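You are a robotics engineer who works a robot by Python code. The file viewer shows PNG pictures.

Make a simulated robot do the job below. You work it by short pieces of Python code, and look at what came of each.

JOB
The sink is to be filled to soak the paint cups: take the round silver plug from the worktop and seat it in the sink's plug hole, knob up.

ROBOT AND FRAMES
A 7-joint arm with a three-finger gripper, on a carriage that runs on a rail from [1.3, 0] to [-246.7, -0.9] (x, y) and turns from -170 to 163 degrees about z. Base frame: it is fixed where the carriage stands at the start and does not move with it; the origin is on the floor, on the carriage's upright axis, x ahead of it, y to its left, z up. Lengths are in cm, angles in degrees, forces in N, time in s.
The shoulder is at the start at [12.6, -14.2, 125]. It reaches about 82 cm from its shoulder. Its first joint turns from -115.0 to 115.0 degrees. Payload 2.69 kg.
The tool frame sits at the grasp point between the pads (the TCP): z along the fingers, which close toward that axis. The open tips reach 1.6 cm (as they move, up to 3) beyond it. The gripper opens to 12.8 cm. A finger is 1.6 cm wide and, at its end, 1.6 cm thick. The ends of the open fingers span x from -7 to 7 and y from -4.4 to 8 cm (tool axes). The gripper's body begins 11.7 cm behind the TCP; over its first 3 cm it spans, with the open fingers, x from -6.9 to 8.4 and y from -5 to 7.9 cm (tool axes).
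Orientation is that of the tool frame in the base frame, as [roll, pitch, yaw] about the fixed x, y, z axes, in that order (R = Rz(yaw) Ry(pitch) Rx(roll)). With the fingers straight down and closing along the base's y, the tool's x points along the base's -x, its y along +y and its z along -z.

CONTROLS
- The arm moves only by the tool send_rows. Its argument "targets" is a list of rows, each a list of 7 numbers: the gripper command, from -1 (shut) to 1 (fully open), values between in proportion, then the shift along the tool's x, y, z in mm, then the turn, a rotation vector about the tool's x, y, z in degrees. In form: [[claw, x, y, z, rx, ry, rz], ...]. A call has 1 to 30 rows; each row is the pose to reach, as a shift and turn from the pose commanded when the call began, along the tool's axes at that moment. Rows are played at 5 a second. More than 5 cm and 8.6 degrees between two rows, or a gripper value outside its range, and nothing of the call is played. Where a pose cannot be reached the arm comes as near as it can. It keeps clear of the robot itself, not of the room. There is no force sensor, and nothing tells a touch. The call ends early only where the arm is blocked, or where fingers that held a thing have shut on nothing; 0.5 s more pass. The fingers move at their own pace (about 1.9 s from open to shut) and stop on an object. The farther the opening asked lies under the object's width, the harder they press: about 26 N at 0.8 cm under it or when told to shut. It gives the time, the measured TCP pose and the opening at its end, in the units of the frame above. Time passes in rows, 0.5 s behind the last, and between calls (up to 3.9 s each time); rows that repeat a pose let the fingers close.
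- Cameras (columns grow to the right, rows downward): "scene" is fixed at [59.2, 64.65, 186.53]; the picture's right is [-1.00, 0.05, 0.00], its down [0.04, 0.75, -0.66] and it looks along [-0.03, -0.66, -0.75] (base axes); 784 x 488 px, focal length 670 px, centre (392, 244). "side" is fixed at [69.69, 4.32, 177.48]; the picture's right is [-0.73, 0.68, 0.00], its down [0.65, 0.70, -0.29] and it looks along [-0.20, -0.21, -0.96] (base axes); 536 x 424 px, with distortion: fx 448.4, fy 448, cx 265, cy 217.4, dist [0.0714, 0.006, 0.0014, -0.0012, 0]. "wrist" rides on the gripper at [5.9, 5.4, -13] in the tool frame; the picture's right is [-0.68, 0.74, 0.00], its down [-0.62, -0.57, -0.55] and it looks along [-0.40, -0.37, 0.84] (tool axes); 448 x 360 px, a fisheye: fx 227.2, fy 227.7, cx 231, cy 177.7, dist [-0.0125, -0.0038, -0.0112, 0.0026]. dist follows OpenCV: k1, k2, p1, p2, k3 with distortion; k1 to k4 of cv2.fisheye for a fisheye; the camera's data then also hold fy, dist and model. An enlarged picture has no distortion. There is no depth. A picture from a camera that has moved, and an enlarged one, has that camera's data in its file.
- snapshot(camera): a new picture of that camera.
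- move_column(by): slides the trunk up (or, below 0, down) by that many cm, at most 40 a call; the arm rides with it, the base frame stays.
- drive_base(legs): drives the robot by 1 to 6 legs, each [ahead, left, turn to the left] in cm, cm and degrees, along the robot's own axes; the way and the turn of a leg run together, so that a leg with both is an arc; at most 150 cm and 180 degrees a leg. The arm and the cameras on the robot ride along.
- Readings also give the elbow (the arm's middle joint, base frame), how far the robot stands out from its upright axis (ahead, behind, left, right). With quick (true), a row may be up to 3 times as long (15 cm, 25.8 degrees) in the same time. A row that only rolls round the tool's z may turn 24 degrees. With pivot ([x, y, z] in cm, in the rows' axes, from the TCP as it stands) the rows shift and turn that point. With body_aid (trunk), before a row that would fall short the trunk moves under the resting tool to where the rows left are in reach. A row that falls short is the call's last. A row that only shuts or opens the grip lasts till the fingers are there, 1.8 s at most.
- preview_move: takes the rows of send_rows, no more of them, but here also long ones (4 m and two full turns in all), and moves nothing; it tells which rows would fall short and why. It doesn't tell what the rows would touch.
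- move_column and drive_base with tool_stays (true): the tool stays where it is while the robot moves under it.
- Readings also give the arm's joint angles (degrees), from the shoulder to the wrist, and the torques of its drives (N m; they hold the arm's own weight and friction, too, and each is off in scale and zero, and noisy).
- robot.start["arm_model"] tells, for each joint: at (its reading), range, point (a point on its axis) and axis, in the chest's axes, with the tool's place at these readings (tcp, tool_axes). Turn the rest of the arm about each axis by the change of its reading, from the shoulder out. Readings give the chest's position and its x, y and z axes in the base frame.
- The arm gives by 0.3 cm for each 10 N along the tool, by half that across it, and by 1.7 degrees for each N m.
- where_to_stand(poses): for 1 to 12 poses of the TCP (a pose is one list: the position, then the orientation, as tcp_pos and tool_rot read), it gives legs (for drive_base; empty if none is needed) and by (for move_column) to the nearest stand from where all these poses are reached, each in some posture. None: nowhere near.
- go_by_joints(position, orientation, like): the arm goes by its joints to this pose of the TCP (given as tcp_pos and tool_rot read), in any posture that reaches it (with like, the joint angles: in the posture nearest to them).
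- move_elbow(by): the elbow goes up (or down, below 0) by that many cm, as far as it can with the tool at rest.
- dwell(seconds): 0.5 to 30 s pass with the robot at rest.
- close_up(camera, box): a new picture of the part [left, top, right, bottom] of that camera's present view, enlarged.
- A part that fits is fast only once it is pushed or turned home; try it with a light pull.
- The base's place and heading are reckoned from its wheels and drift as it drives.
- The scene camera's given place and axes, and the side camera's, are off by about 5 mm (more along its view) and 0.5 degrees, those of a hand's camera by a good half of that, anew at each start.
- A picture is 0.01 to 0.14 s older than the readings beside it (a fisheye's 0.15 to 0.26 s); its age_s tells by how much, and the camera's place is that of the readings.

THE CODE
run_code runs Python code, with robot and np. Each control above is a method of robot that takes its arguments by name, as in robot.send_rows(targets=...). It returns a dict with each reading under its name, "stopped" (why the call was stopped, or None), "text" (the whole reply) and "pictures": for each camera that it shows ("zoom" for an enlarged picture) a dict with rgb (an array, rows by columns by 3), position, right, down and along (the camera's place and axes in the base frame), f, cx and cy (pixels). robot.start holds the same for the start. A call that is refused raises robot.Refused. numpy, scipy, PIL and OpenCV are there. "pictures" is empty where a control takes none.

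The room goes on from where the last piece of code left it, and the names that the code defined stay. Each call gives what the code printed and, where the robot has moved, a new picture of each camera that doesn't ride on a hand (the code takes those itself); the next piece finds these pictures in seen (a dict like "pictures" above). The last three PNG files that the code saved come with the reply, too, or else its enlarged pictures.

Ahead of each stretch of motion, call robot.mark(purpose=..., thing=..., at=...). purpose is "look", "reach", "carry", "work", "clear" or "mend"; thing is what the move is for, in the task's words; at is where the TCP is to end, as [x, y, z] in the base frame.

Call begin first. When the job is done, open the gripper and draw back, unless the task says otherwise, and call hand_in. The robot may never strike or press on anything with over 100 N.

Request:
begin()

```text
The code runs in /workdir/runs/start0.
clock: 0.0
tcp_pos: [33.88, -23.43, 116.2]
tool_rot: [-179.9, 0.0, 180.0]
finger_gap: 12.82
joint angles: [65.0, -41.5, -1.4, 129.6, -16.3, 60.6, -39.7]
joint torques: [0.19, -0.32, -5.79, -5.21, 0.01, 0.02, 0.04]
elbow: [15.05, -15.07, 155.57]
trunk travel left (down, up): [-88.7, 10.3]
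robot x, y, heading: [-0.19, -0.25, 0.2]
stands out: [42.0, 267.7, 23.2, 29.4]
chest position: [0.04, 0.05, 127.19]
chest axes: [[1.0, 0.0, 0.0], [0.0, 1.0, 0.0], [0.0, 0.0, 1.0]]
at 0 s; pictures: scene, side
```

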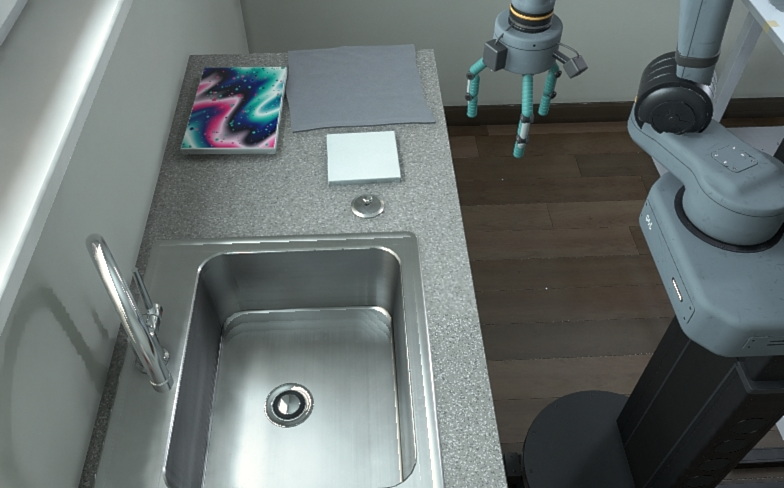

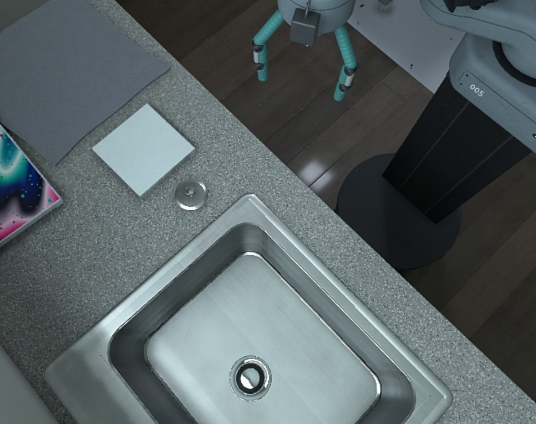

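```python
import pprint, cv2
from PIL import Image
st=robot.start
pprint.pprint({k:v for k,v in st.items() if k!='pictures'})
for k,p in st['pictures'].items(): print(k,{a:b for a,b in p.items() if a!='rgb'})
z1=robot.close_up(camera='scene',box=[337,182,397,230])
z2=robot.close_up(camera='side',box=[161,170,221,218])
for z in (z1,z2):
    print(z['text']); p=z['pictures']['zoom']; print({a:b for a,b in p.items() if a!='rgb'},p['rgb'].shape)
```

```text
{'arm_model': {'at': [64.98, -41.51, -1.41, 129.62, -16.29, 60.57, -39.74],
               'axis': [[0.0, 0.0, -1.0],
                        [0.0, 0.0, -1.0],
                        [0.3983, 0.9173, 0.0],
                        [0.3983, 0.9173, 0.0],
                        [0.7207, -0.313, -0.6186],
                        [0.5538, 0.6657, -0.5002],
                        [0.0001, -0.0001, -1.0]],
               'point': [[6.0, 0.0, -10.0],
                         [12.64, -14.23, -2.0],
                         [12.64, -14.23, 0.0],
                         [15.21, -15.34, 28.8],
                         [22.58, -18.54, 26.94],
                         [34.0, -23.5, 17.14],
                         [34.0, -23.5, 10.14]],
               'range': [[-112.0, 112.0],
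                         [-135.0, 135.0],
                         [-18.0, 155.0],
                         [2.0, 147.0],
                         [-164.0, 164.0],
                         [-164.0, 164.0],
                         [-172.0, 172.0]],
               'slides': [False, False, False, False, False, False, False],
               'tcp': [34.0, -23.51, -10.86],
               'tool_axes': [[-1.0, 0.0002, -0.0001],
                             [0.0002, 1.0, -0.0001],
                             [0.0001, -0.0001, -1.0]]},
 'chest axes': [[1.0, 0.0, 0.0], [0.0, 1.0, 0.0], [0.0, 0.0, 1.0]],
 'chest position': [0.04, 0.05, 127.19],
 'clock': 0.0,
 'elbow': [15.05, -15.07, 155.57],
 'finger_gap': 12.82,
 'joint angles': [65.0, -41.5, -1.4, 129.6, -16.3, 60.6, -39.7],
 'joint torques': [0.19, -0.32, -5.79, -5.21, 0.01, 0.02, 0.04],
 'robot x, y, heading': [-0.19, -0.25, 0.2],
 'stands out': [42.0, 267.7, 23.2, 29.4],
 'stopped': None,
 'tcp_pos': [33.88, -23.43, 116.2],
 'text': 'clock: 0.0\n'
         'tcp_pos: [33.88, -23.43, 116.2]\n'
         'tool_rot: [-179.9, 0.0, 180.0]\n'
         'finger_gap: 12.82\n'
         'joint angles: [65.0, -41.5, -1.4, 129.6, -16.3, 60.6, -39.7]\n'
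         'joint torques: [0.19, -0.32, -5.79, -5.21, 0.01, 0.02, 0.04]\n'
         'elbow: [15.05, -15.07, 155.57]\n'
         'trunk travel left (down, up): [-88.7, 10.3]\n'
         'robot x, y, heading: [-0.19, -0.25, 0.2]\n'
         'stands out: [42.0, 267.7, 23.2, 29.4]\n'
         'chest position: [0.04, 0.05, 127.19]\n'
         'chest axes: [[1.0, 0.0, 0.0], [0.0, 1.0, 0.0], [0.0, 0.0, 1.0]]',
 'tool_rot': [-179.9, 0.0, 180.0],
 'trunk travel left (down, up)': [-88.7, 10.3]}
scene {'position': array([ 59.2 ,  64.65, 186.53]), 'right': array([-0.9988,  0.0496,  0.    ]), 'down': array([ 0.0372,  0.7488, -0.6617]), 'along': array([-0.0328, -0.6609, -0.7498]), 'f': 670.4, 'cx': 392.0, 'cy': 244.0, 'age_s': 0.057}
wrist {'position': array([ 28.12, -17.99, 129.21]), 'right': array([6.764e-01, 7.366e-01, 2.000e-04]), 'down': array([ 0.6157, -0.5656,  0.5485]), 'along': array([ 0.4041, -0.3708, -0.8361]), 'f': 227.2, 'cx': 231.0, 'cy': 177.7, 'fy': 227.7, 'dist': array([-0.0125, -0.0038, -0.0112,  0.0026]), 'model': 'fisheye', 'age_s': 0.174}
side {'position': array([ 69.69,   4.32, 177.48]), 'right': array([-0.73  ,  0.6835,  0.    ]), 'down': array([ 0.6533,  0.6978, -0.2937]), 'along': array([-0.2007, -0.2144, -0.9559]), 'f': 448.4, 'cx': 265.0, 'cy': 217.4, 'fy': 448.0, 'dist': array([ 0.0714,  0.006 ,  0.0014, -0.0012,  0.    ]), 'model': 'radial', 'age_s': 0.058}
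10.17 times; it has an f, cx and cy of its own
{'position': array([ 59.2 ,  64.65, 186.53]), 'right': array([-0.9988,  0.0496,  0.    ]), 'down': array([ 0.0372,  0.7488, -0.6617]), 'along': array([-0.0328, -0.6609, -0.7498]), 'f': 6815.6, 'cx': 646.2, 'cy': 630.3, 'age_s': 0.057} (488, 784, 3)
8.78 times; it has an f, cx and cy of its own
{'position': array([ 69.69,   4.32, 177.48]), 'right': array([-0.73  ,  0.6835,  0.    ]), 'down': array([ 0.6533,  0.6978, -0.2937]), 'along': array([-0.2007, -0.2144, -0.9559]), 'f': 3935.0, 'cx': 914.6, 'cy': 416.0, 'age_s': 0.058} (421, 536, 3)
at 0 s; pictures: 002_zoom.png, 003_zoom.png
```

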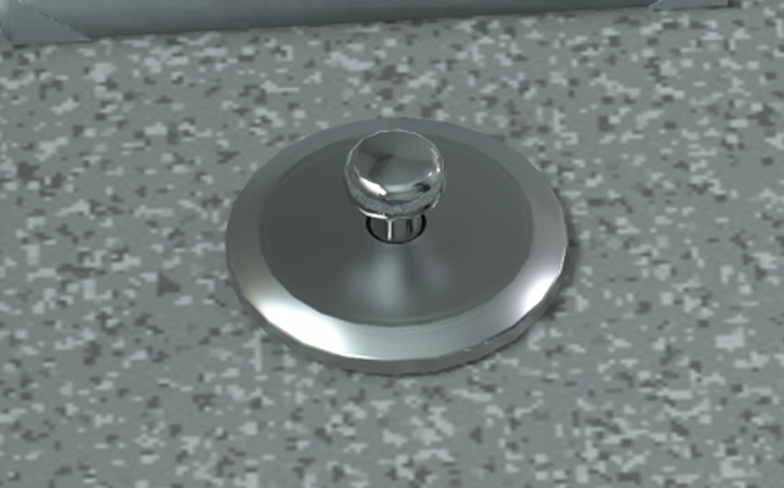

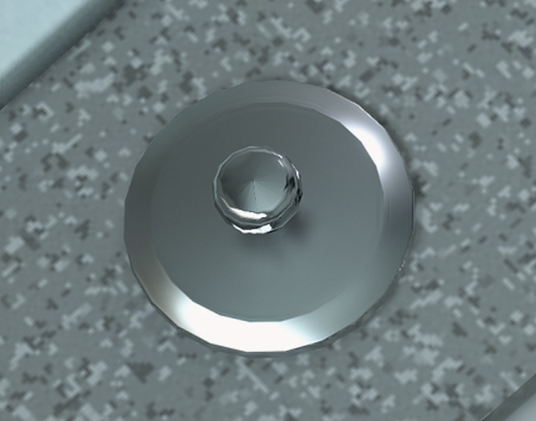

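```python
z3=robot.close_up(camera='scene',box=[249,375,329,435])
z4=robot.close_up(camera='side',box=[211,348,291,408])
Z=[z['pictures']['zoom'] for z in (z1,z2,z3,z4)]
for p in Z[2:]:
    print({a:b for a,b in p.items() if a!='rgb'},p['rgb'].shape)
Image.fromarray(Z[2]['rgb']).save('a.png');Image.fromarray(Z[3]['rgb']).save('b.png')
Image.fromarray(st['pictures']['wrist']['rgb']).resize((896,720),Image.LANCZOS).save('c.png')
```

```text
{'position': array([ 59.2 ,  64.65, 186.53]), 'right': array([-0.9988,  0.0496,  0.    ]), 'down': array([ 0.0372,  0.7488, -0.6617]), 'along': array([-0.0328, -0.6609, -0.7498]), 'f': 5452.5, 'cx': 1229.7, 'cy': -1065.5, 'age_s': 0.057} (488, 784, 3)
{'position': array([ 69.69,   4.32, 177.48]), 'right': array([-0.73  ,  0.6835,  0.    ]), 'down': array([ 0.6533,  0.6978, -0.2937]), 'along': array([-0.2007, -0.2144, -0.9559]), 'f': 3028.5, 'cx': 361.5, 'cy': -862.3, 'age_s': 0.058} (421, 536, 3)
at 0 s; pictures: a.png, b.png, c.png
```

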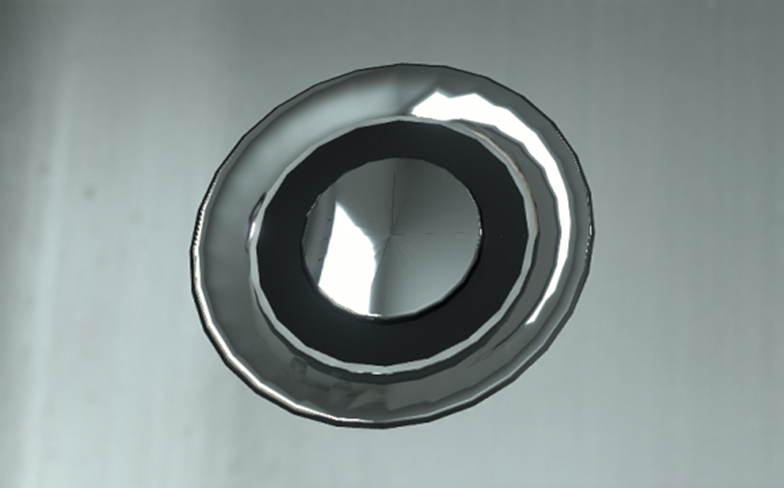

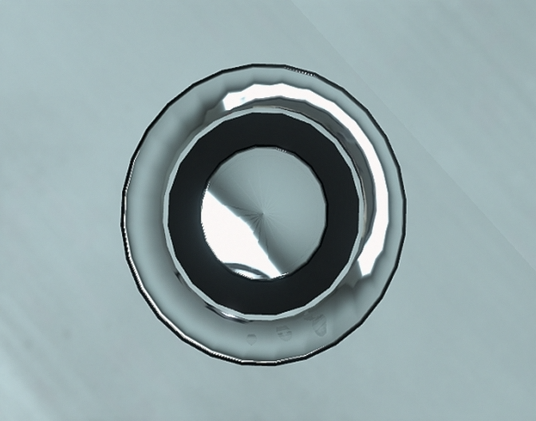

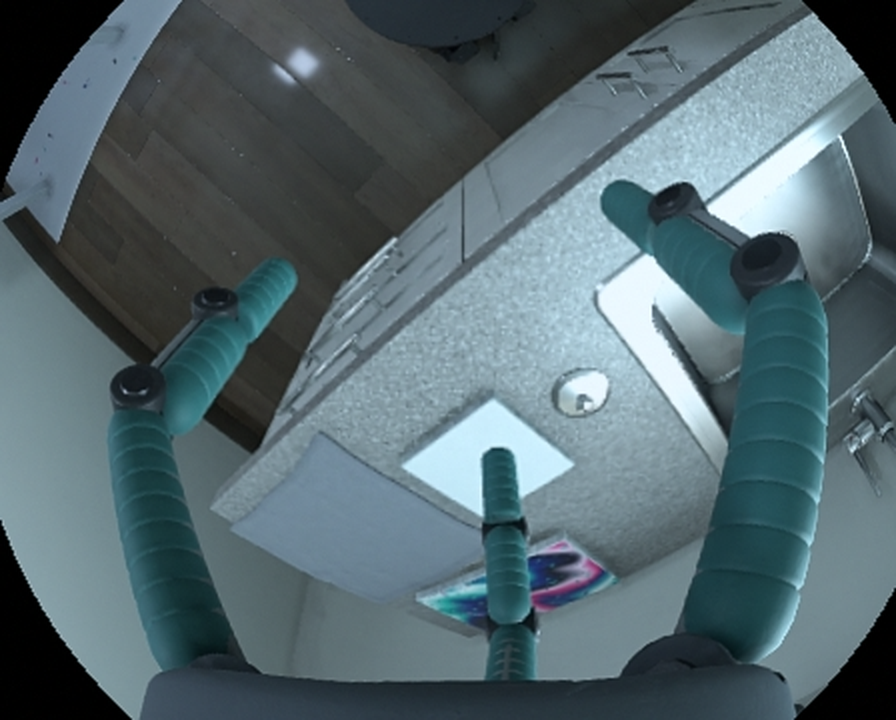

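```python
from scipy.spatial.transform import Rotation as Rot
from scipy.optimize import least_squares
def Rm(p): return np.array([p['right'],p['down'],p['along']],float)
def ray(p,u,v):
    K=np.array([[p['f'],0,p['cx']],[0,p.get('fy',p['f']),p['cy']],[0,0,1.]])
    pt=np.array([[[u,v]]],float)
    if p.get('model')=='fisheye': x=cv2.fisheye.undistortPoints(pt,K,np.array(p['dist'],float))[0,0]
    elif p.get('model')=='radial': x=cv2.undistortPoints(pt,K,np.array(p['dist'],float))[0,0]
    else: x=[(u-p['cx'])/p['f'],(v-p['cy'])/p['f']]
    d=Rm(p).T@np.array([x[0],x[1],1]); return np.array(p['position'],float),d/np.linalg.norm(d)
def proj(p,P):
    P=np.atleast_2d(P).astype(float); c=(P-p['position'])@Rm(p).T
    K=np.array([[p['f'],0,p['cx']],[0,p.get('fy',p['f']),p['cy']],[0,0,1.]])
    if p.get('model')=='fisheye': return cv2.fisheye.projectPoints(c[None],np.zeros(3),np.zeros(3),K,np.array(p['dist'],float))[0][0]
    if p.get('model')=='radial': return cv2.projectPoints(c,np.zeros(3),np.zeros(3),K,np.array(p['dist'],float))[0][:,0]
    return c[:,:2]/c[:,2:]*p['f']+[p['cx'],p['cy']]
def tri(rs):
    A=np.zeros((3,3));b=np.zeros(3)
    for o,d in rs:
        M=np.eye(3)-np.outer(d,d);A+=M;b+=M@o
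    x=np.linalg.solve(A,b)
    return x,[round(float(np.linalg.norm(np.cross(x-o,d))),2) for o,d in rs]
def onz(p,u,v,z):
    o,d=ray(p,u,v);return o+d*(z-o[2])/d[2]
np.set_printoptions(precision=3,suppress=True)
W0=st['pictures']['wrist']
print('knob',tri([ray(Z[0],395,173),ray(Z[1],258,190)]))
print('disc',tri([ray(Z[0],397,241),ray(Z[1],269,216)]))
print('disc3',tri([ray(Z[0],397,241),ray(Z[1],269,216),ray(W0,581/2,391/2)]))
print('drain',tri([ray(Z[2],393,245),ray(Z[3],264,214)]))
print('drain c',tri([ray(Z[2],393,234),ray(Z[3],264,214)]))
z5=robot.close_up(camera='wrist',box=[266,176,316,216]); Z.append(z5['pictures']['zoom'])
print({a:b for a,b in Z[4].items() if a!='rgb'})
z6=robot.close_up(camera='scene',box=[440,0,620,170]); Z.append(z6['pictures']['zoom'])
z7=robot.close_up(camera='side',box=[235,0,375,110]); Z.append(z7['pictures']['zoom'])
```

```text
knob (array([ 59.411, -28.179,  94.681]), [0.01, 0.01])
disc (array([ 59.411, -28.281,  92.74 ]), [0.0, 0.0])
disc3 (array([ 59.153, -28.883,  91.324]), [0.62, 0.1, 0.62])
drain (array([74.912,  5.422, 76.34 ]), [0.02, 0.02])
drain c (array([74.872,  5.414, 76.824]), [0.04, 0.04])
{'position': array([ 28.12, -17.99, 129.21]), 'right': array([0.676, 0.737, 0.   ]), 'down': array([ 0.616, -0.566,  0.548]), 'along': array([ 0.404, -0.371, -0.836]), 'f': 1671.3, 'cx': -238.5, 'cy': 81.0, 'age_s': 0.174}
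at 0 s; pictures: 006_zoom.png, 007_zoom.png, 008_zoom.png
```

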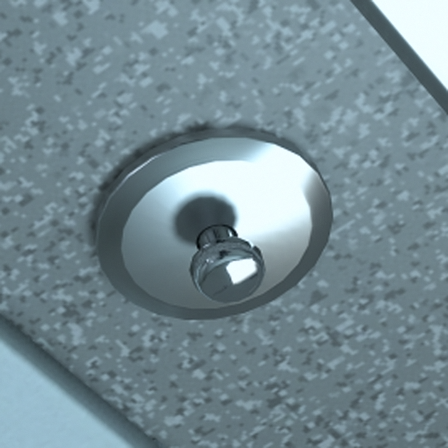

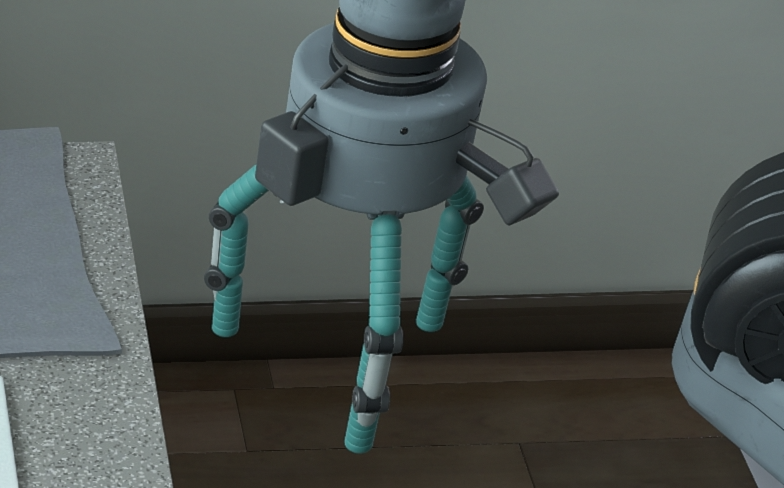

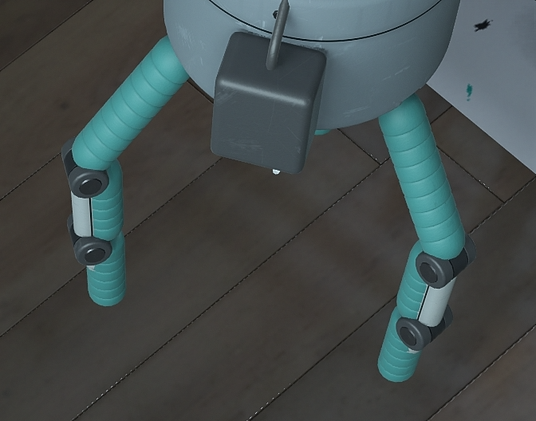

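```python
for yaw in (180,150,-150,120,-120):
    r=robot.where_to_stand(poses=[[59.2,-28.7,95,180,0,yaw],[59.2,-28.7,104,180,0,yaw],[74.9,5.4,102,180,0,yaw],[74.9,5.4,79,180,0,yaw]])
    print(yaw,r['text'])
r=robot.where_to_stand(poses=[[59.2,-28.7,95,180,0,180]]);print(r['text'])
r=robot.where_to_stand(poses=[[74.9,5.4,79,180,0,180]]);print(r['text'])
am=st['arm_model']
def fk(q,full=False):
    pts=[np.array(p,float) for p in am['point']]; ax=[np.array(a,float)/np.linalg.norm(a) for a in am['axis']]
    R=np.eye(3);t=np.zeros(3);out=[]
    for i in range(7):
        out.append(R@pts[i]+t)
        Ri=Rot.from_rotvec(ax[i]*np.radians(q[i]-am['at'][i])).as_matrix()
        t=R@(pts[i]-Ri@pts[i])+t;R=R@Ri
    P=R@np.array(am['tcp'])+t;T=R@np.array(am['tool_axes']).T
    return (P,T,np.array(out)) if full else (P,T)
print(fk(st['joint angles']))
```

```text
180 legs: None
by: None
150 legs: None
by: None
-150 legs: None
by: None
120 legs: None
by: None
-120 legs: None
by: None
legs: [[0.0, 0.0, 15.0]]
by: 0.0
legs: None
by: None
(array([ 33.99 , -23.524, -10.857]), array([[-1.   ,  0.002, -0.   ],
       [ 0.002,  1.   , -0.   ],
       [ 0.   , -0.   , -1.   ]]))
at 0 s; pictures: scene, side
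```

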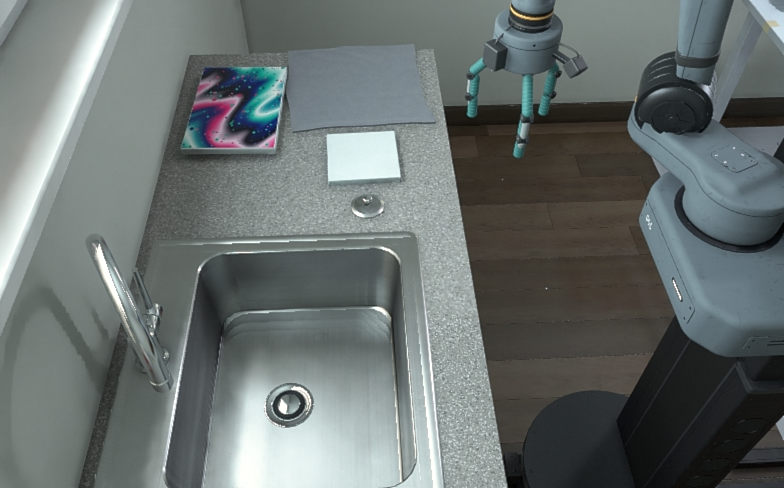

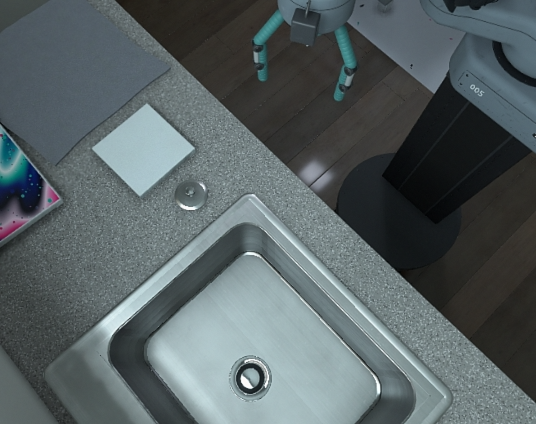

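```python
def RT(r): return Rot.from_euler('xyz',r,degrees=True).as_matrix()
def eul(R): return Rot.from_matrix(R).as_euler('xyz',degrees=True)
def Rz(a): return Rot.from_euler('z',a,degrees=True).as_matrix()
def Ry(a): return Rot.from_euler('y',a,degrees=True).as_matrix()
R0=RT([180,0,180])
def ori(lean,az,spin=0): return Rz(az)@Ry(-lean)@Rz(spin)@R0
print(ori(10,0)[:,2])
for lean in (3,5,7,10,13,16,20):
    r=robot.where_to_stand(poses=[[74.9,5.4,79]+list(map(float,eul(ori(lean,4))))]);print(lean,r['text'].replace('\n',' '))
Rt=RT(st['tool_rot']);P0=np.array(st['tcp_pos'])
tips=np.array([P0+Rt@np.array([7.2*np.cos(a),7.2*np.sin(a),0.8]) for a in np.radians([90,210,330])])
for i,n in ((5,'a'),(6,'b')):
    im=Z[i]['rgb'].copy()
    for t,uv in zip(tips,proj(Z[i],tips)):
        rr=0.8*Z[i]['f']/((t-Z[i]['position'])@Z[i]['along'])
        cv2.circle(im,tuple(int(x*16) for x in uv),int(rr*16),(255,0,0),1,cv2.LINE_AA,4)
    Image.fromarray(im).save(n+'.png')
im=cv2.resize(W0['rgb'],None,fx=2,fy=2,interpolation=cv2.INTER_CUBIC)
for t,uv in zip(tips,proj(W0,tips)):
    rr=2*0.8*W0['f']/np.linalg.norm(t-W0['position'])
    cv2.circle(im,tuple(int(x*32) for x in uv),int(rr*16),(255,0,0),1,cv2.LINE_AA,4)
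Image.fromarray(im).save('c.png')
```

```text
[ 0.174  0.    -0.985]
3 legs: None by: None
5 legs: None by: None
7 legs: None by: None
10 legs: [[0.0, 0.0, 60.0]] by: -20.0
13 legs: [[0.0, 0.0, 30.0]] by: -20.0
16 legs: [[0.0, 0.0, 30.0]] by: -20.0
20 legs: [[0.0, 0.0, 30.0]] by: -20.0
at 0 s; pictures: scene, side, a.png, b.png, c.png
```

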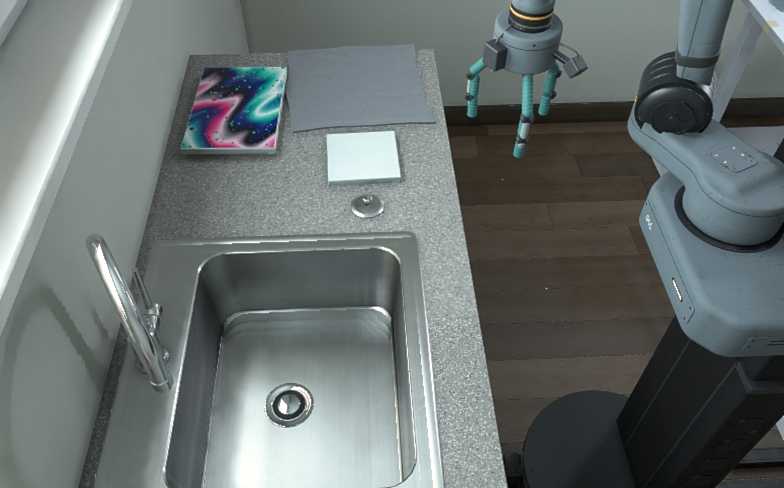

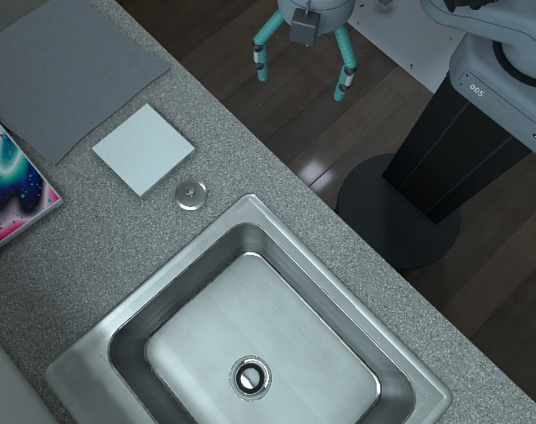

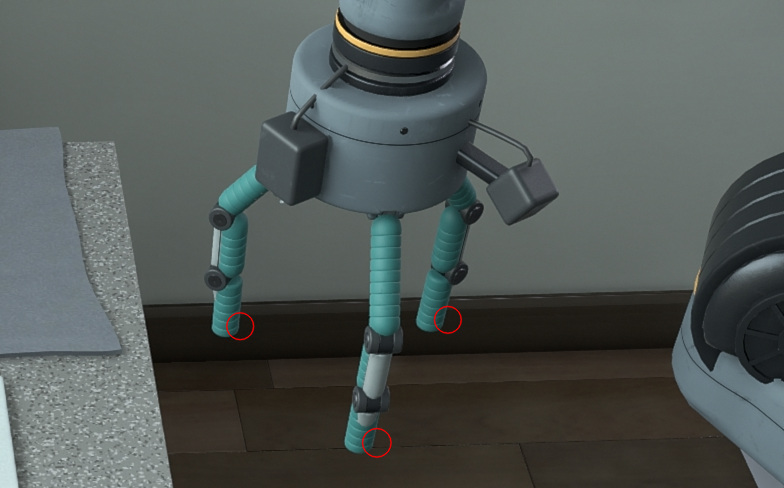

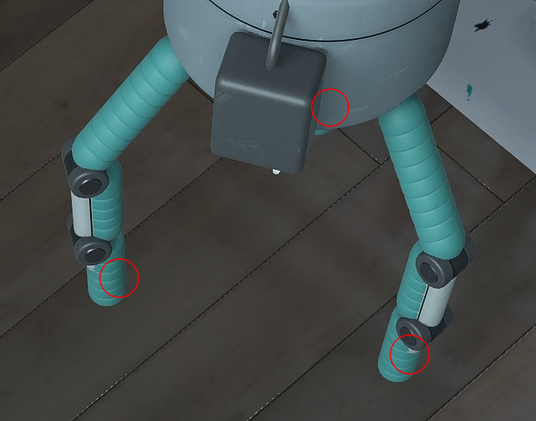

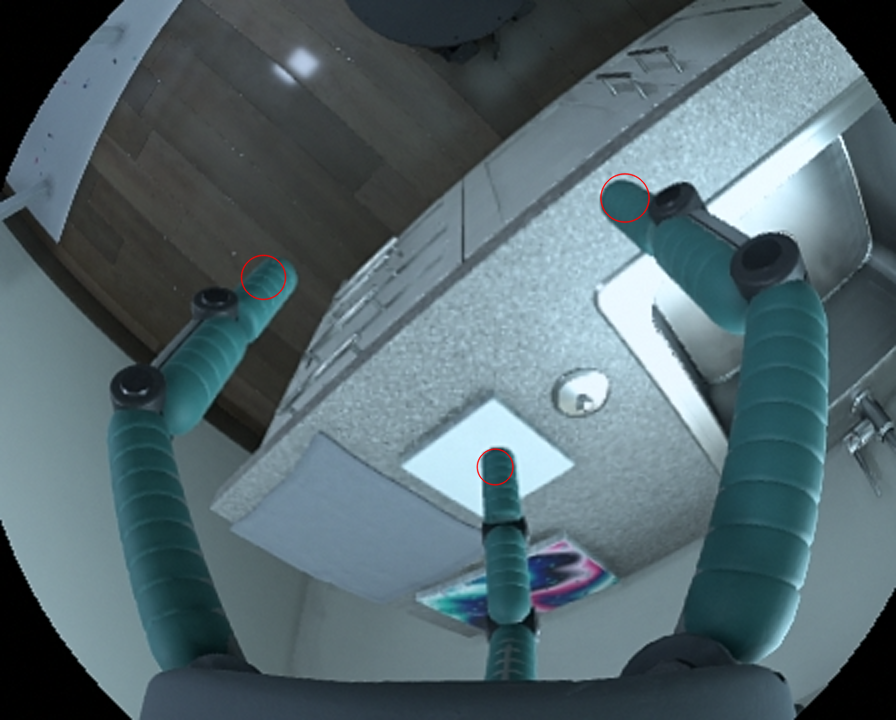

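```python
def row(g,P,R,Pc,Rc):
    return [float(g)]+list(map(float,10*Rc.T@(np.array(P,float)-Pc)))+list(map(float,np.degrees(Rot.from_matrix(Rc.T@R).as_rotvec())))
for P,lean in (([59,-28.7,95],0),([59,-28.7,101],0),([70,5.4,99],0),([72,5.4,99],0),([73,5.4,99],0),([74.4,5.4,99],0),([74.4,5.4,99],3),([74.4,5.4,99],5),([74.4,5.4,99],7),([74.4,5.4,79],7),([74.4,5.4,79],0)):
    r=robot.preview_move(targets=[row(1,P,ori(lean,4,-4),P0,Rt)])
    print(P,lean,r['text'],'\n')
```

```text
[59, -28.7, 95] 0 every row is in reach 

[59, -28.7, 101] 0 every row is in reach 

[70, 5.4, 99] 0 every row is in reach 

[72, 5.4, 99] 0 every row is in reach 

[73, 5.4, 99] 0 every row is in reach 

[74.4, 5.4, 99] 0 would fall short: row 1 (row 1: the arm is stretched; short by 0.7 cm and 0.0 degrees; no clear posture reaches the last pose from here; it does with the tool turned by [11.0, -11.0, 0.0] degrees about the base axes; with body_aid the robot looks for a place from which the rows are in reach) 

[74.4, 5.4, 99] 3 every row is in reach 

[74.4, 5.4, 99] 5 every row is in reach 

[74.4, 5.4, 99] 7 every row is in reach 

[74.4, 5.4, 79] 7 would fall short: row 1 (row 1: the arm can't take that pose from this posture; short by 1.3 cm and 0.0 degrees; the last pose is in reach with the trunk moved by -10.0 cm; with body_aid the robot looks for a place from which the rows are in reach) 

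[74.4, 5.4, 79] 0 would fall short: row 1 (row 1: the arm can't take that pose from this posture; short by 4.9 cm and 0.0 degrees; no clear posture reaches the last pose from here; it does with the tool turned by [0.0, -15.0, 0.0] degrees about the base axes; with body_aid the robot looks for a place from which the rows are in reach)
at 0 s; pictures: scene, side
```

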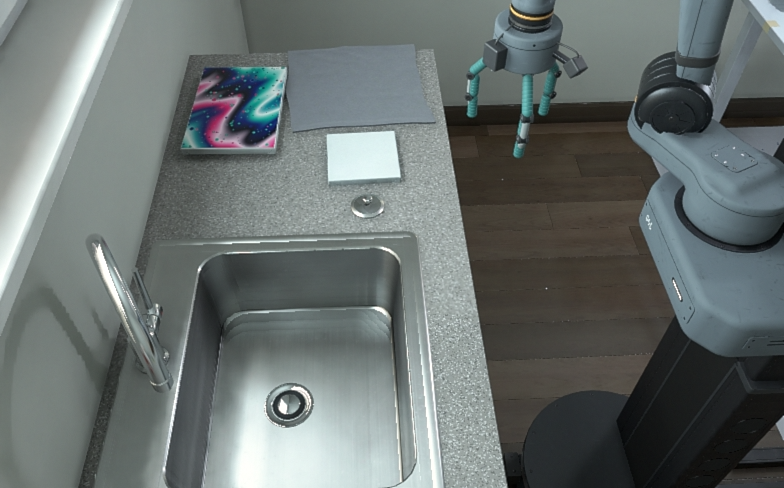

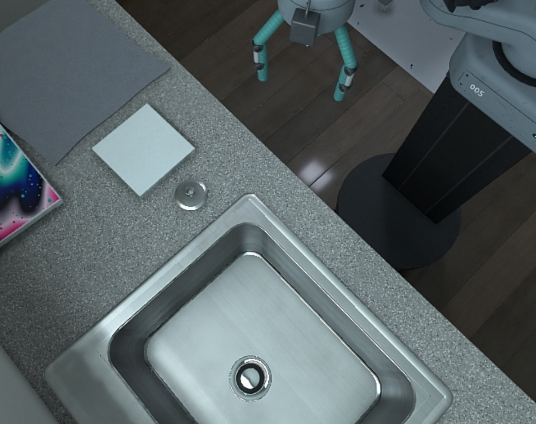

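```python
SZ={'scene':(784,488),'side':(536,424),'wrist':(448,360)}
BASE={'scene':st['pictures']['scene'],'side':st['pictures']['side'],'wrist':W0}
def zoom_at(cam,P,k=6,base=None):
    b=base or BASE[cam];w,h=SZ[cam]
    u,v=proj(b,P)[0]
    if cam=='wrist': hw=hh=w/k/2
    else: hw,hh=w/k/2,h/k/2
    if not(3<u<w-3 and 3<v<h-3): return None
    u=np.clip(u,hw,w-hw);v=np.clip(v,hh,h-hh)
    p=robot.close_up(camera=cam,box=[int(u-hw+.5),int(v-hh+.5),int(u+hw),int(v+hh)])['pictures']['zoom']
    p['cam']=cam
    return p
def ortho(p,C,half,res=0.04):
    n=int(round(half/res));g=(np.arange(-n,n+1))*res
    X,Y=np.meshgrid(C[0]+g,C[1]+g)
    uv=proj(p,np.c_[X.ravel(),Y.ravel(),np.full(X.size,C[2])]).reshape(X.shape+(2,)).astype(np.float32)-0.5
    return cv2.remap(p['rgb'],uv[...,0],uv[...,1],cv2.INTER_LINEAR,borderMode=cv2.BORDER_REPLICATE)
def hp(im):
    g=im.astype(np.float32).mean(2);return cv2.GaussianBlur(g,(0,0),1.5)-cv2.GaussianBlur(g,(0,0),8)
def match(pa,pb,C,t=1.6,s=4.0,res=0.04):
    a=hp(ortho(pa,C,t,res));b=hp(ortho(pb,C,s,res))
    m=cv2.matchTemplate(b,a,cv2.TM_CCOEFF_NORMED);_,mx,_,(x,y)=cv2.minMaxLoc(m)
    if not(0<x<m.shape[1]-1 and 0<y<m.shape[0]-1): return None,0
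    dx=.5*(m[y,x-1]-m[y,x+1])/(m[y,x-1]-2*mx+m[y,x+1]);dy=.5*(m[y-1,x]-m[y+1,x])/(m[y-1,x]-2*mx+m[y+1,x])
    c=(m.shape[0]-1)/2
    return np.array(C)+[(x+dx-c)*res,(y+dy-c)*res,0],mx
PATCH=[(49,-24),(47.5,-38),(67,-26),(71,-38),(82,-27),(93,-27),(47,-8),(47,8),(47,22)]
PP={};OBS=[]
for i,c in enumerate(PATCH):
    C=np.array([c[0],c[1],91.3])
    ps={cam:zoom_at(cam,C) for cam in SZ};PP[i]=ps
    ref='side' if ps['side'] is not None else 'scene'
    OBS.append((i,ps[ref],proj(ps[ref],C)[0]))
    for cam in SZ:
        if cam==ref or ps[cam] is None: continue
        Q,sc=match(ps[ref],ps[cam],C)
        print(c,ref,cam,None if Q is None else Q-C,round(sc,2))
        if sc>0.45: OBS.append((i,ps[cam],proj(ps[cam],Q)[0]))
Image.fromarray(np.vstack([np.hstack([ortho(PP[i][cam],[*PATCH[i],91.3],4) if PP[i][cam] is not None else np.zeros((201,201,3),np.uint8) for i in PP]) for cam in SZ])).save('a.png')
```

```text
(49, -24) side scene [ 0.235 -0.653  0.   ] 0.98
(49, -24) side wrist [-0.41   0.033  0.   ] 0.98
(47.5, -38) side scene [ 0.231 -0.576  0.   ] 0.97
(47.5, -38) side wrist [-0.395  0.151  0.   ] 0.98
(67, -26) side scene [ 0.107 -0.773  0.   ] 0.97
(67, -26) side wrist [-0.599  0.084  0.   ] 0.98
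(71, -38) side scene [ 0.069 -0.768  0.   ] 0.98
(71, -38) side wrist [-0.649  0.207  0.   ] 0.97
(82, -27) side scene [ 0.019 -0.871  0.   ] 0.97
(82, -27) side wrist [-0.738  0.125  0.   ] 0.97
(93, -27) side scene [-0.03  -0.954  0.   ] 0.98
(93, -27) side wrist [-0.877  0.141  0.   ] 0.96
(47, -8) side scene [ 0.275 -0.755  0.   ] 0.98
(47, -8) side wrist [-0.485 -0.1    0.   ] 0.25
(47, 8) side scene [ 0.307 -0.885  0.   ] 0.97
(47, 8) side wrist [-0.385 -0.275  0.   ] 0.97
(47, 22) side scene [ 0.324 -1.027  0.   ] 0.97
(47, 22) side wrist [-0.4   -0.433  0.   ] 0.98
at 0 s; pictures: a.png
```

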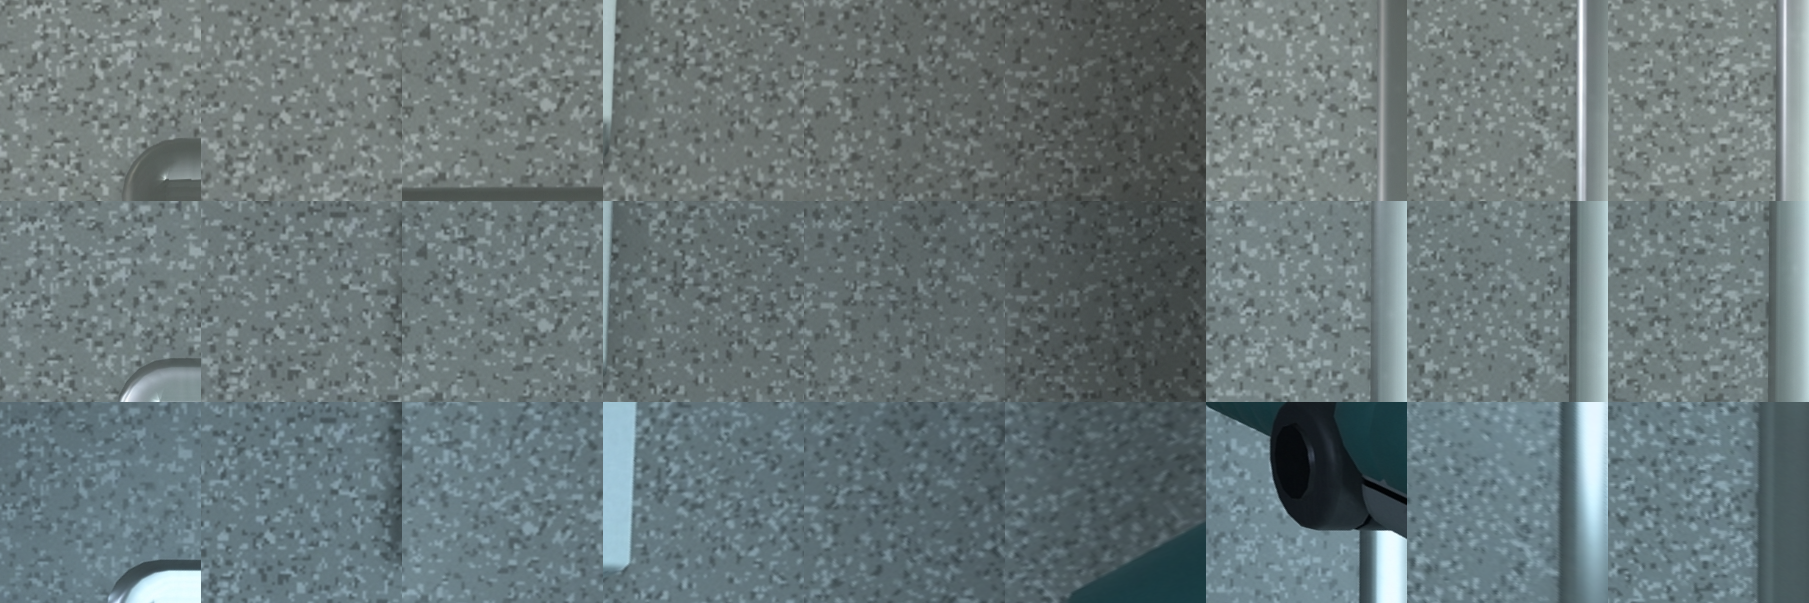

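```python
TZ={cam:[zoom_at(cam,t+[0,0,0.5],k=6 if cam!='wrist' else 5) for t in tips] for cam in SZ}
rows_=[]
for cam in SZ:
    r_=[]
    for p,t in zip(TZ[cam],tips):
        u,v=proj(p,t)[0];h=2.8*p['f']/((t-p['position'])@p['along'])
        M=np.array([[h/200,0,u-h],[0,h/200,v-h]])
        r_.append(cv2.warpAffine(p['rgb'],M,(400,400),flags=cv2.INTER_CUBIC|cv2.WARP_INVERSE_MAP))
    rows_.append(np.hstack(r_))
Image.fromarray(np.vstack(rows_)).save('a.png')
p=robot.close_up(camera='scene',box=[40,220,300,420])['pictures']['zoom'];Image.fromarray(p['rgb']).save('b.png')
```

```text
at 0 s; pictures: a.png, b.png
```

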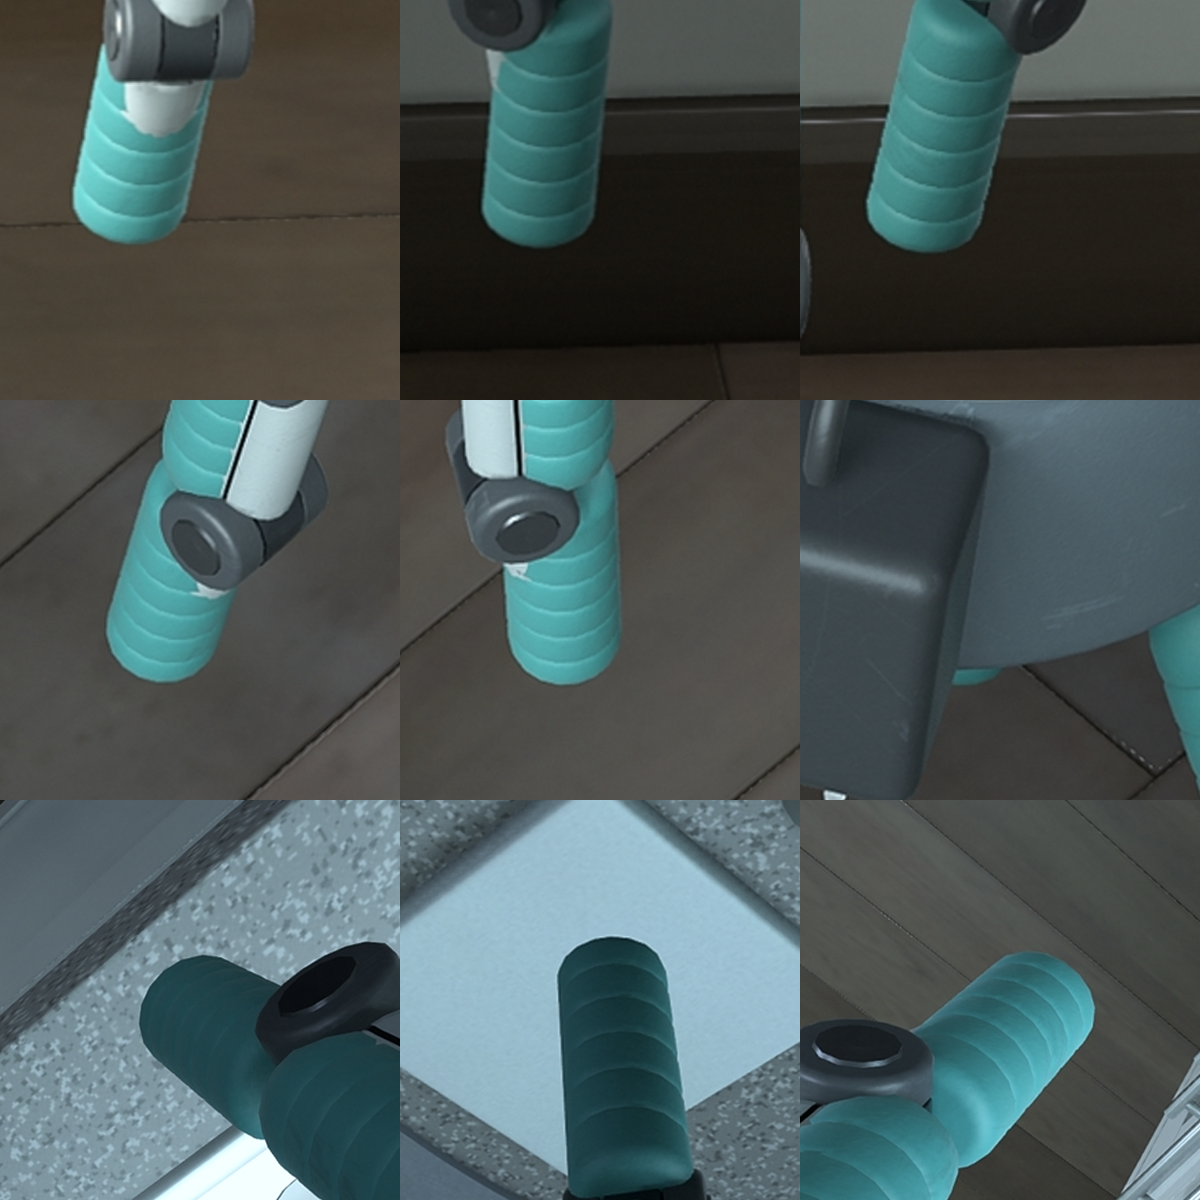

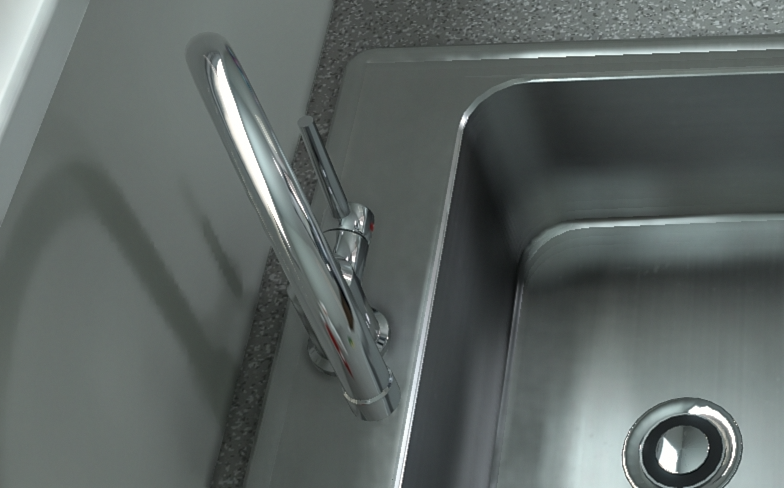

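```python
CAMS=['scene','side','wrist']
def corr(p,x,cam=None):
    cam=cam or p['cam'];k=CAMS.index(cam)*6;R=Rm(p)
    U,_,Vt=np.linalg.svd(R);R=U@Vt
    q=dict(p);q['position']=np.array(p['position'])+R.T@x[k:k+3]
    R2=Rot.from_rotvec(np.radians(x[k+3:k+6])).as_matrix()@R
    q['right'],q['down'],q['along']=R2;return q
for p,c in zip(Z,['scene','side','scene','side','wrist','scene','side']): p['cam']=c
tp={'scene':[(129,203),(138.5,207),(124.5,211)],'side':[(160,233),(165,235),None],'wrist':[(196,213),(212,176),(241,205)]}
TOBS=[]
for cam in SZ:
    for j,(p,t) in enumerate(zip(TZ[cam],tips)):
        if tp[cam][j] is None: continue
        u,v=proj(p,t)[0];h=2.8*p['f']/((t-p['position'])@p['along'])
        TOBS.append((j,p,np.array(tp[cam][j])*h/200+[u-h,v-h]+0.5))
def resid(x):
    r=[x[:18]/np.array([.5,.5,.8,.5,.5,.5]*2+[.3,.3,.4,.3,.3,.3])]
    zt=x[18];pts=x[20:].reshape(-1,2)
    for i,p,uv in OBS:
        q=corr(p,x);P=np.r_[pts[i],zt];d=(P-q['position'])@q['along']
        r.append((proj(q,P)[0]-uv)*d/q['f']/0.012)
    for j,p,uv in TOBS:
        a=np.radians([90,210,330])[j];P=P0+Rt@np.array([7.2*np.cos(a),7.2*np.sin(a),x[19]])
        q=corr(p,x);d=(P-q['position'])@q['along']
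        r.append((proj(q,P)[0]-uv)*d/q['f']/0.05)
    r.append([(x[19]-1.35)/0.08])
    return np.concatenate(r)
x0=np.r_[np.zeros(18),91.3,1.35,np.array(PATCH,float).ravel()]
sol=least_squares(resid,x0);X=sol.x
print(X[:18].reshape(3,6),X[18:20],sol.cost);print(sol.fun.round(1))
ZC=[corr(p,X) for p in Z]
print('knob',tri([ray(ZC[0],395,173),ray(ZC[1],258,190),ray(ZC[4],227.5,269)]))
print('disc3',tri([ray(ZC[0],397,241),ray(ZC[1],269,216),ray(ZC[4],214,227)]))
print('drain',tri([ray(ZC[2],393,245),ray(ZC[3],264,214)]))
print('drain c',tri([ray(ZC[2],393,234),ray(ZC[3],264,214)]))
sc=corr(BASE['scene'],X,'scene')
print('tap base',onz(sc,150,360,92),'spout',[onz(sc,162,385,z) for z in (108,114,120)])
print('basin',[onz(sc,u,v,92) for u,v in ((300,250),(403,300),(415,450),(192,300),(170,450))])
```

```text
[[ 0.095  0.533 -1.149  0.046 -0.341  0.273]
 [ 0.522  0.006  0.452 -0.232  0.052 -0.067]
 [-0.203 -0.208 -0.313  0.032  0.107 -0.079]] [91.093  1.348] 6.777427634807455
[ 0.2  1.1 -1.4  0.1 -0.7  0.5  1.   0.   0.6 -0.5  0.1 -0.1 -0.7 -0.7
 -0.8  0.1  0.4 -0.3 -0.   0.1 -0.1 -0.2 -0.  -0.3 -0.3  0.1  0.2 -0.2
  0.1 -0.3 -0.2  0.1  0.4 -0.1  0.3  0.2  0.2 -0.3  0.1  0.3  0.3  0.7
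 -0.1  0.3 -0.2 -0.1 -0.4 -0.5  0.1 -0.2 -0.3 -0.1  0.  -0.1 -0.  -0.2
 -0.1  0.2 -0.   0.4  0.1  0.2 -0.4 -0.1  0.1 -0.2  0.1 -0.1  0.3  0.2
 -0.2  0.1 -0.5  0.  -0.4  0.5  0.9 -0.2 -0.1 -0.1 -0.5 -0.4  0.1  0.8
 -0.3 -0.5 -0. ]
knob (array([ 58.612, -28.703,  93.246]), [0.05, 0.03, 0.03])
disc3 (array([ 58.614, -28.701,  91.399]), [0.02, 0.03, 0.05])
drain (array([74.356,  5.313, 74.06 ]), [0.01, 0.01])
drain c (array([74.317,  5.307, 74.56 ]), [0.03, 0.03])
tap base [95.035  5.735 92.   ] spout [array([ 86.699,  19.78 , 108.   ]), array([ 84.609,  23.274, 114.   ]), array([ 82.518,  26.769, 120.   ])]
basin [array([ 71.54 , -17.039,  92.   ]), array([52.979, -4.584, 92.   ]), array([52.879, 23.144, 92.   ]), array([89.98 , -6.226, 92.   ]), array([89.184, 21.452, 92.   ])]
at 0 s; pictures: none, as the robot has not moved
```

```python
def ring(C,r,n=72,R=np.eye(3)):
    a=np.linspace(0,2*np.pi,n,endpoint=False);return np.array(C)+np.c_[r*np.cos(a),r*np.sin(a),0*a]@R.T
def fitring(obs,x0,fixxy=False):
    def f(x):
        r=[]
        for p,pts in obs:
            for u,v in pts:
                Q=onz(p,u,v,x[2]);r.append(np.hypot(*(Q[:2]-x[:2]))-x[3])
        if fixxy: r+=list(5*(x[:2]-x0[:2]))
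        return r
    s=least_squares(f,np.array(x0,float));return s.x,round(float(np.abs(s.fun).max()),3)
c=[58.61,-28.70]
print('rim top',fitring([(ZC[0],[(226,243),(568,240),(395,360),(395,118)]),(ZC[1],[(124,215),(268,352)]),(ZC[4],[(195,319),(225,137)])],c+[91.4,3.3]))
print('rim bottom',fitring([(ZC[0],[(395,373)]),(ZC[1],[(414,215)]),(ZC[4],[(225,127)])],c+[91.1,3.3],True))
print('chamfer top',fitring([(ZC[0],[(262,235),(532,228),(400,326),(330,146)]),(ZC[1],[(154,215),(383,205),(268,321)]),(ZC[4],[(235,160),(122,248),(200,309)])],c+[91.7,2.6]))
print('stem foot',fitring([(ZC[0],[(365,222),(427,222),(396,244)]),(ZC[4],[(216,225),(195,244)])],c+[91.9,.6],True))
print('knob top centre',tri([ray(ZC[0],396,163),ray(ZC[1],254,181),ray(ZC[4],231,280)]))
print('knob top ring',fitring([(ZC[0],[(395,129),(350,163),(440,163),(395,196)]),(ZC[1],[(254,147),(217,182),(254,219)]),(ZC[4],[(228,303)])],c+[93.6,.85]))
d=[74.35,5.31]
print('flange',fitring([(ZC[2],[(191,265),(594,228),(405,63),(380,428),(520,95),(262,398)]),(ZC[3],[(121,220),(407,208),(270,63),(258,366)])],d+[74,4.5]))
print('black outer',fitring([(ZC[2],[(257,255),(528,230),(402,121),(385,367)]),(ZC[3],[(168,218),(359,208),(268,112),(260,314)])],d+[74,3]))
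print('bright ring outer',fitring([(ZC[2],[(251,255),(535,230),(402,116),(385,373)]),(ZC[3],[(163,218),(365,208),(268,107),(260,320)])],d+[74,3]))
print('black inner',fitring([(ZC[2],[(302,245),(482,228),(398,157),(385,318)]),(ZC[3],[(201,216),(327,210),(266,147),(262,280)])],d+[74,2]))
def crop(p,P,half,out=700,gain=1.0):
    u,v=proj(p,P)[0];h=half*p['f']/((np.array(P)-p['position'])@p['along']);s=out/2/h
    M=np.array([[1/s,0,u-h+.5/s-.5],[0,1/s,v-h+.5/s-.5]])
    q=dict(p);im=cv2.warpAffine(p['rgb'],M,(out,out),flags=cv2.INTER_CUBIC|cv2.WARP_INVERSE_MAP)
    q['rgb']=(255*(im/255.)**gain).astype(np.uint8)
    q['f']=p['f']*s;q['cx']=(p['cx']-(u-h))*s;q['cy']=(p['cy']-(v-h))*s;return q
Image.fromarray(np.hstack([crop(ZC[i],c+[93.0],1.8,600,.7)['rgb'] for i in (0,1,4)])).save('a.png')
Image.fromarray(np.hstack([crop(ZC[i],d+[74.1],5.2,900,.6)['rgb'] for i in (2,3)])).save('b.png')
```

```text
rim top (array([ 58.614, -28.73 ,  91.506,   3.347]), 0.023)
rim bottom (array([ 58.609, -28.701,  91.094,   3.302]), 0.057)
chamfer top (array([ 58.603, -28.69 ,  91.797,   2.673]), 0.05)
stem foot (array([ 58.611, -28.701,  91.979,   0.618]), 0.024)
knob top centre (array([ 58.608, -28.719,  93.626]), [0.05, 0.03, 0.03])
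knob top ring (array([ 58.606, -28.672,  93.637,   0.89 ]), 0.041)
flange (array([74.339,  5.281, 74.156,  4.573]), 0.025)
black outer (array([74.342,  5.261, 74.106,  3.067]), 0.016)
bright ring outer (array([74.333,  5.281, 74.128,  3.223]), 0.017)
black inner (array([74.329,  5.292, 74.417,  2.016]), 0.018)
at 0 s; pictures: a.png, b.png
```

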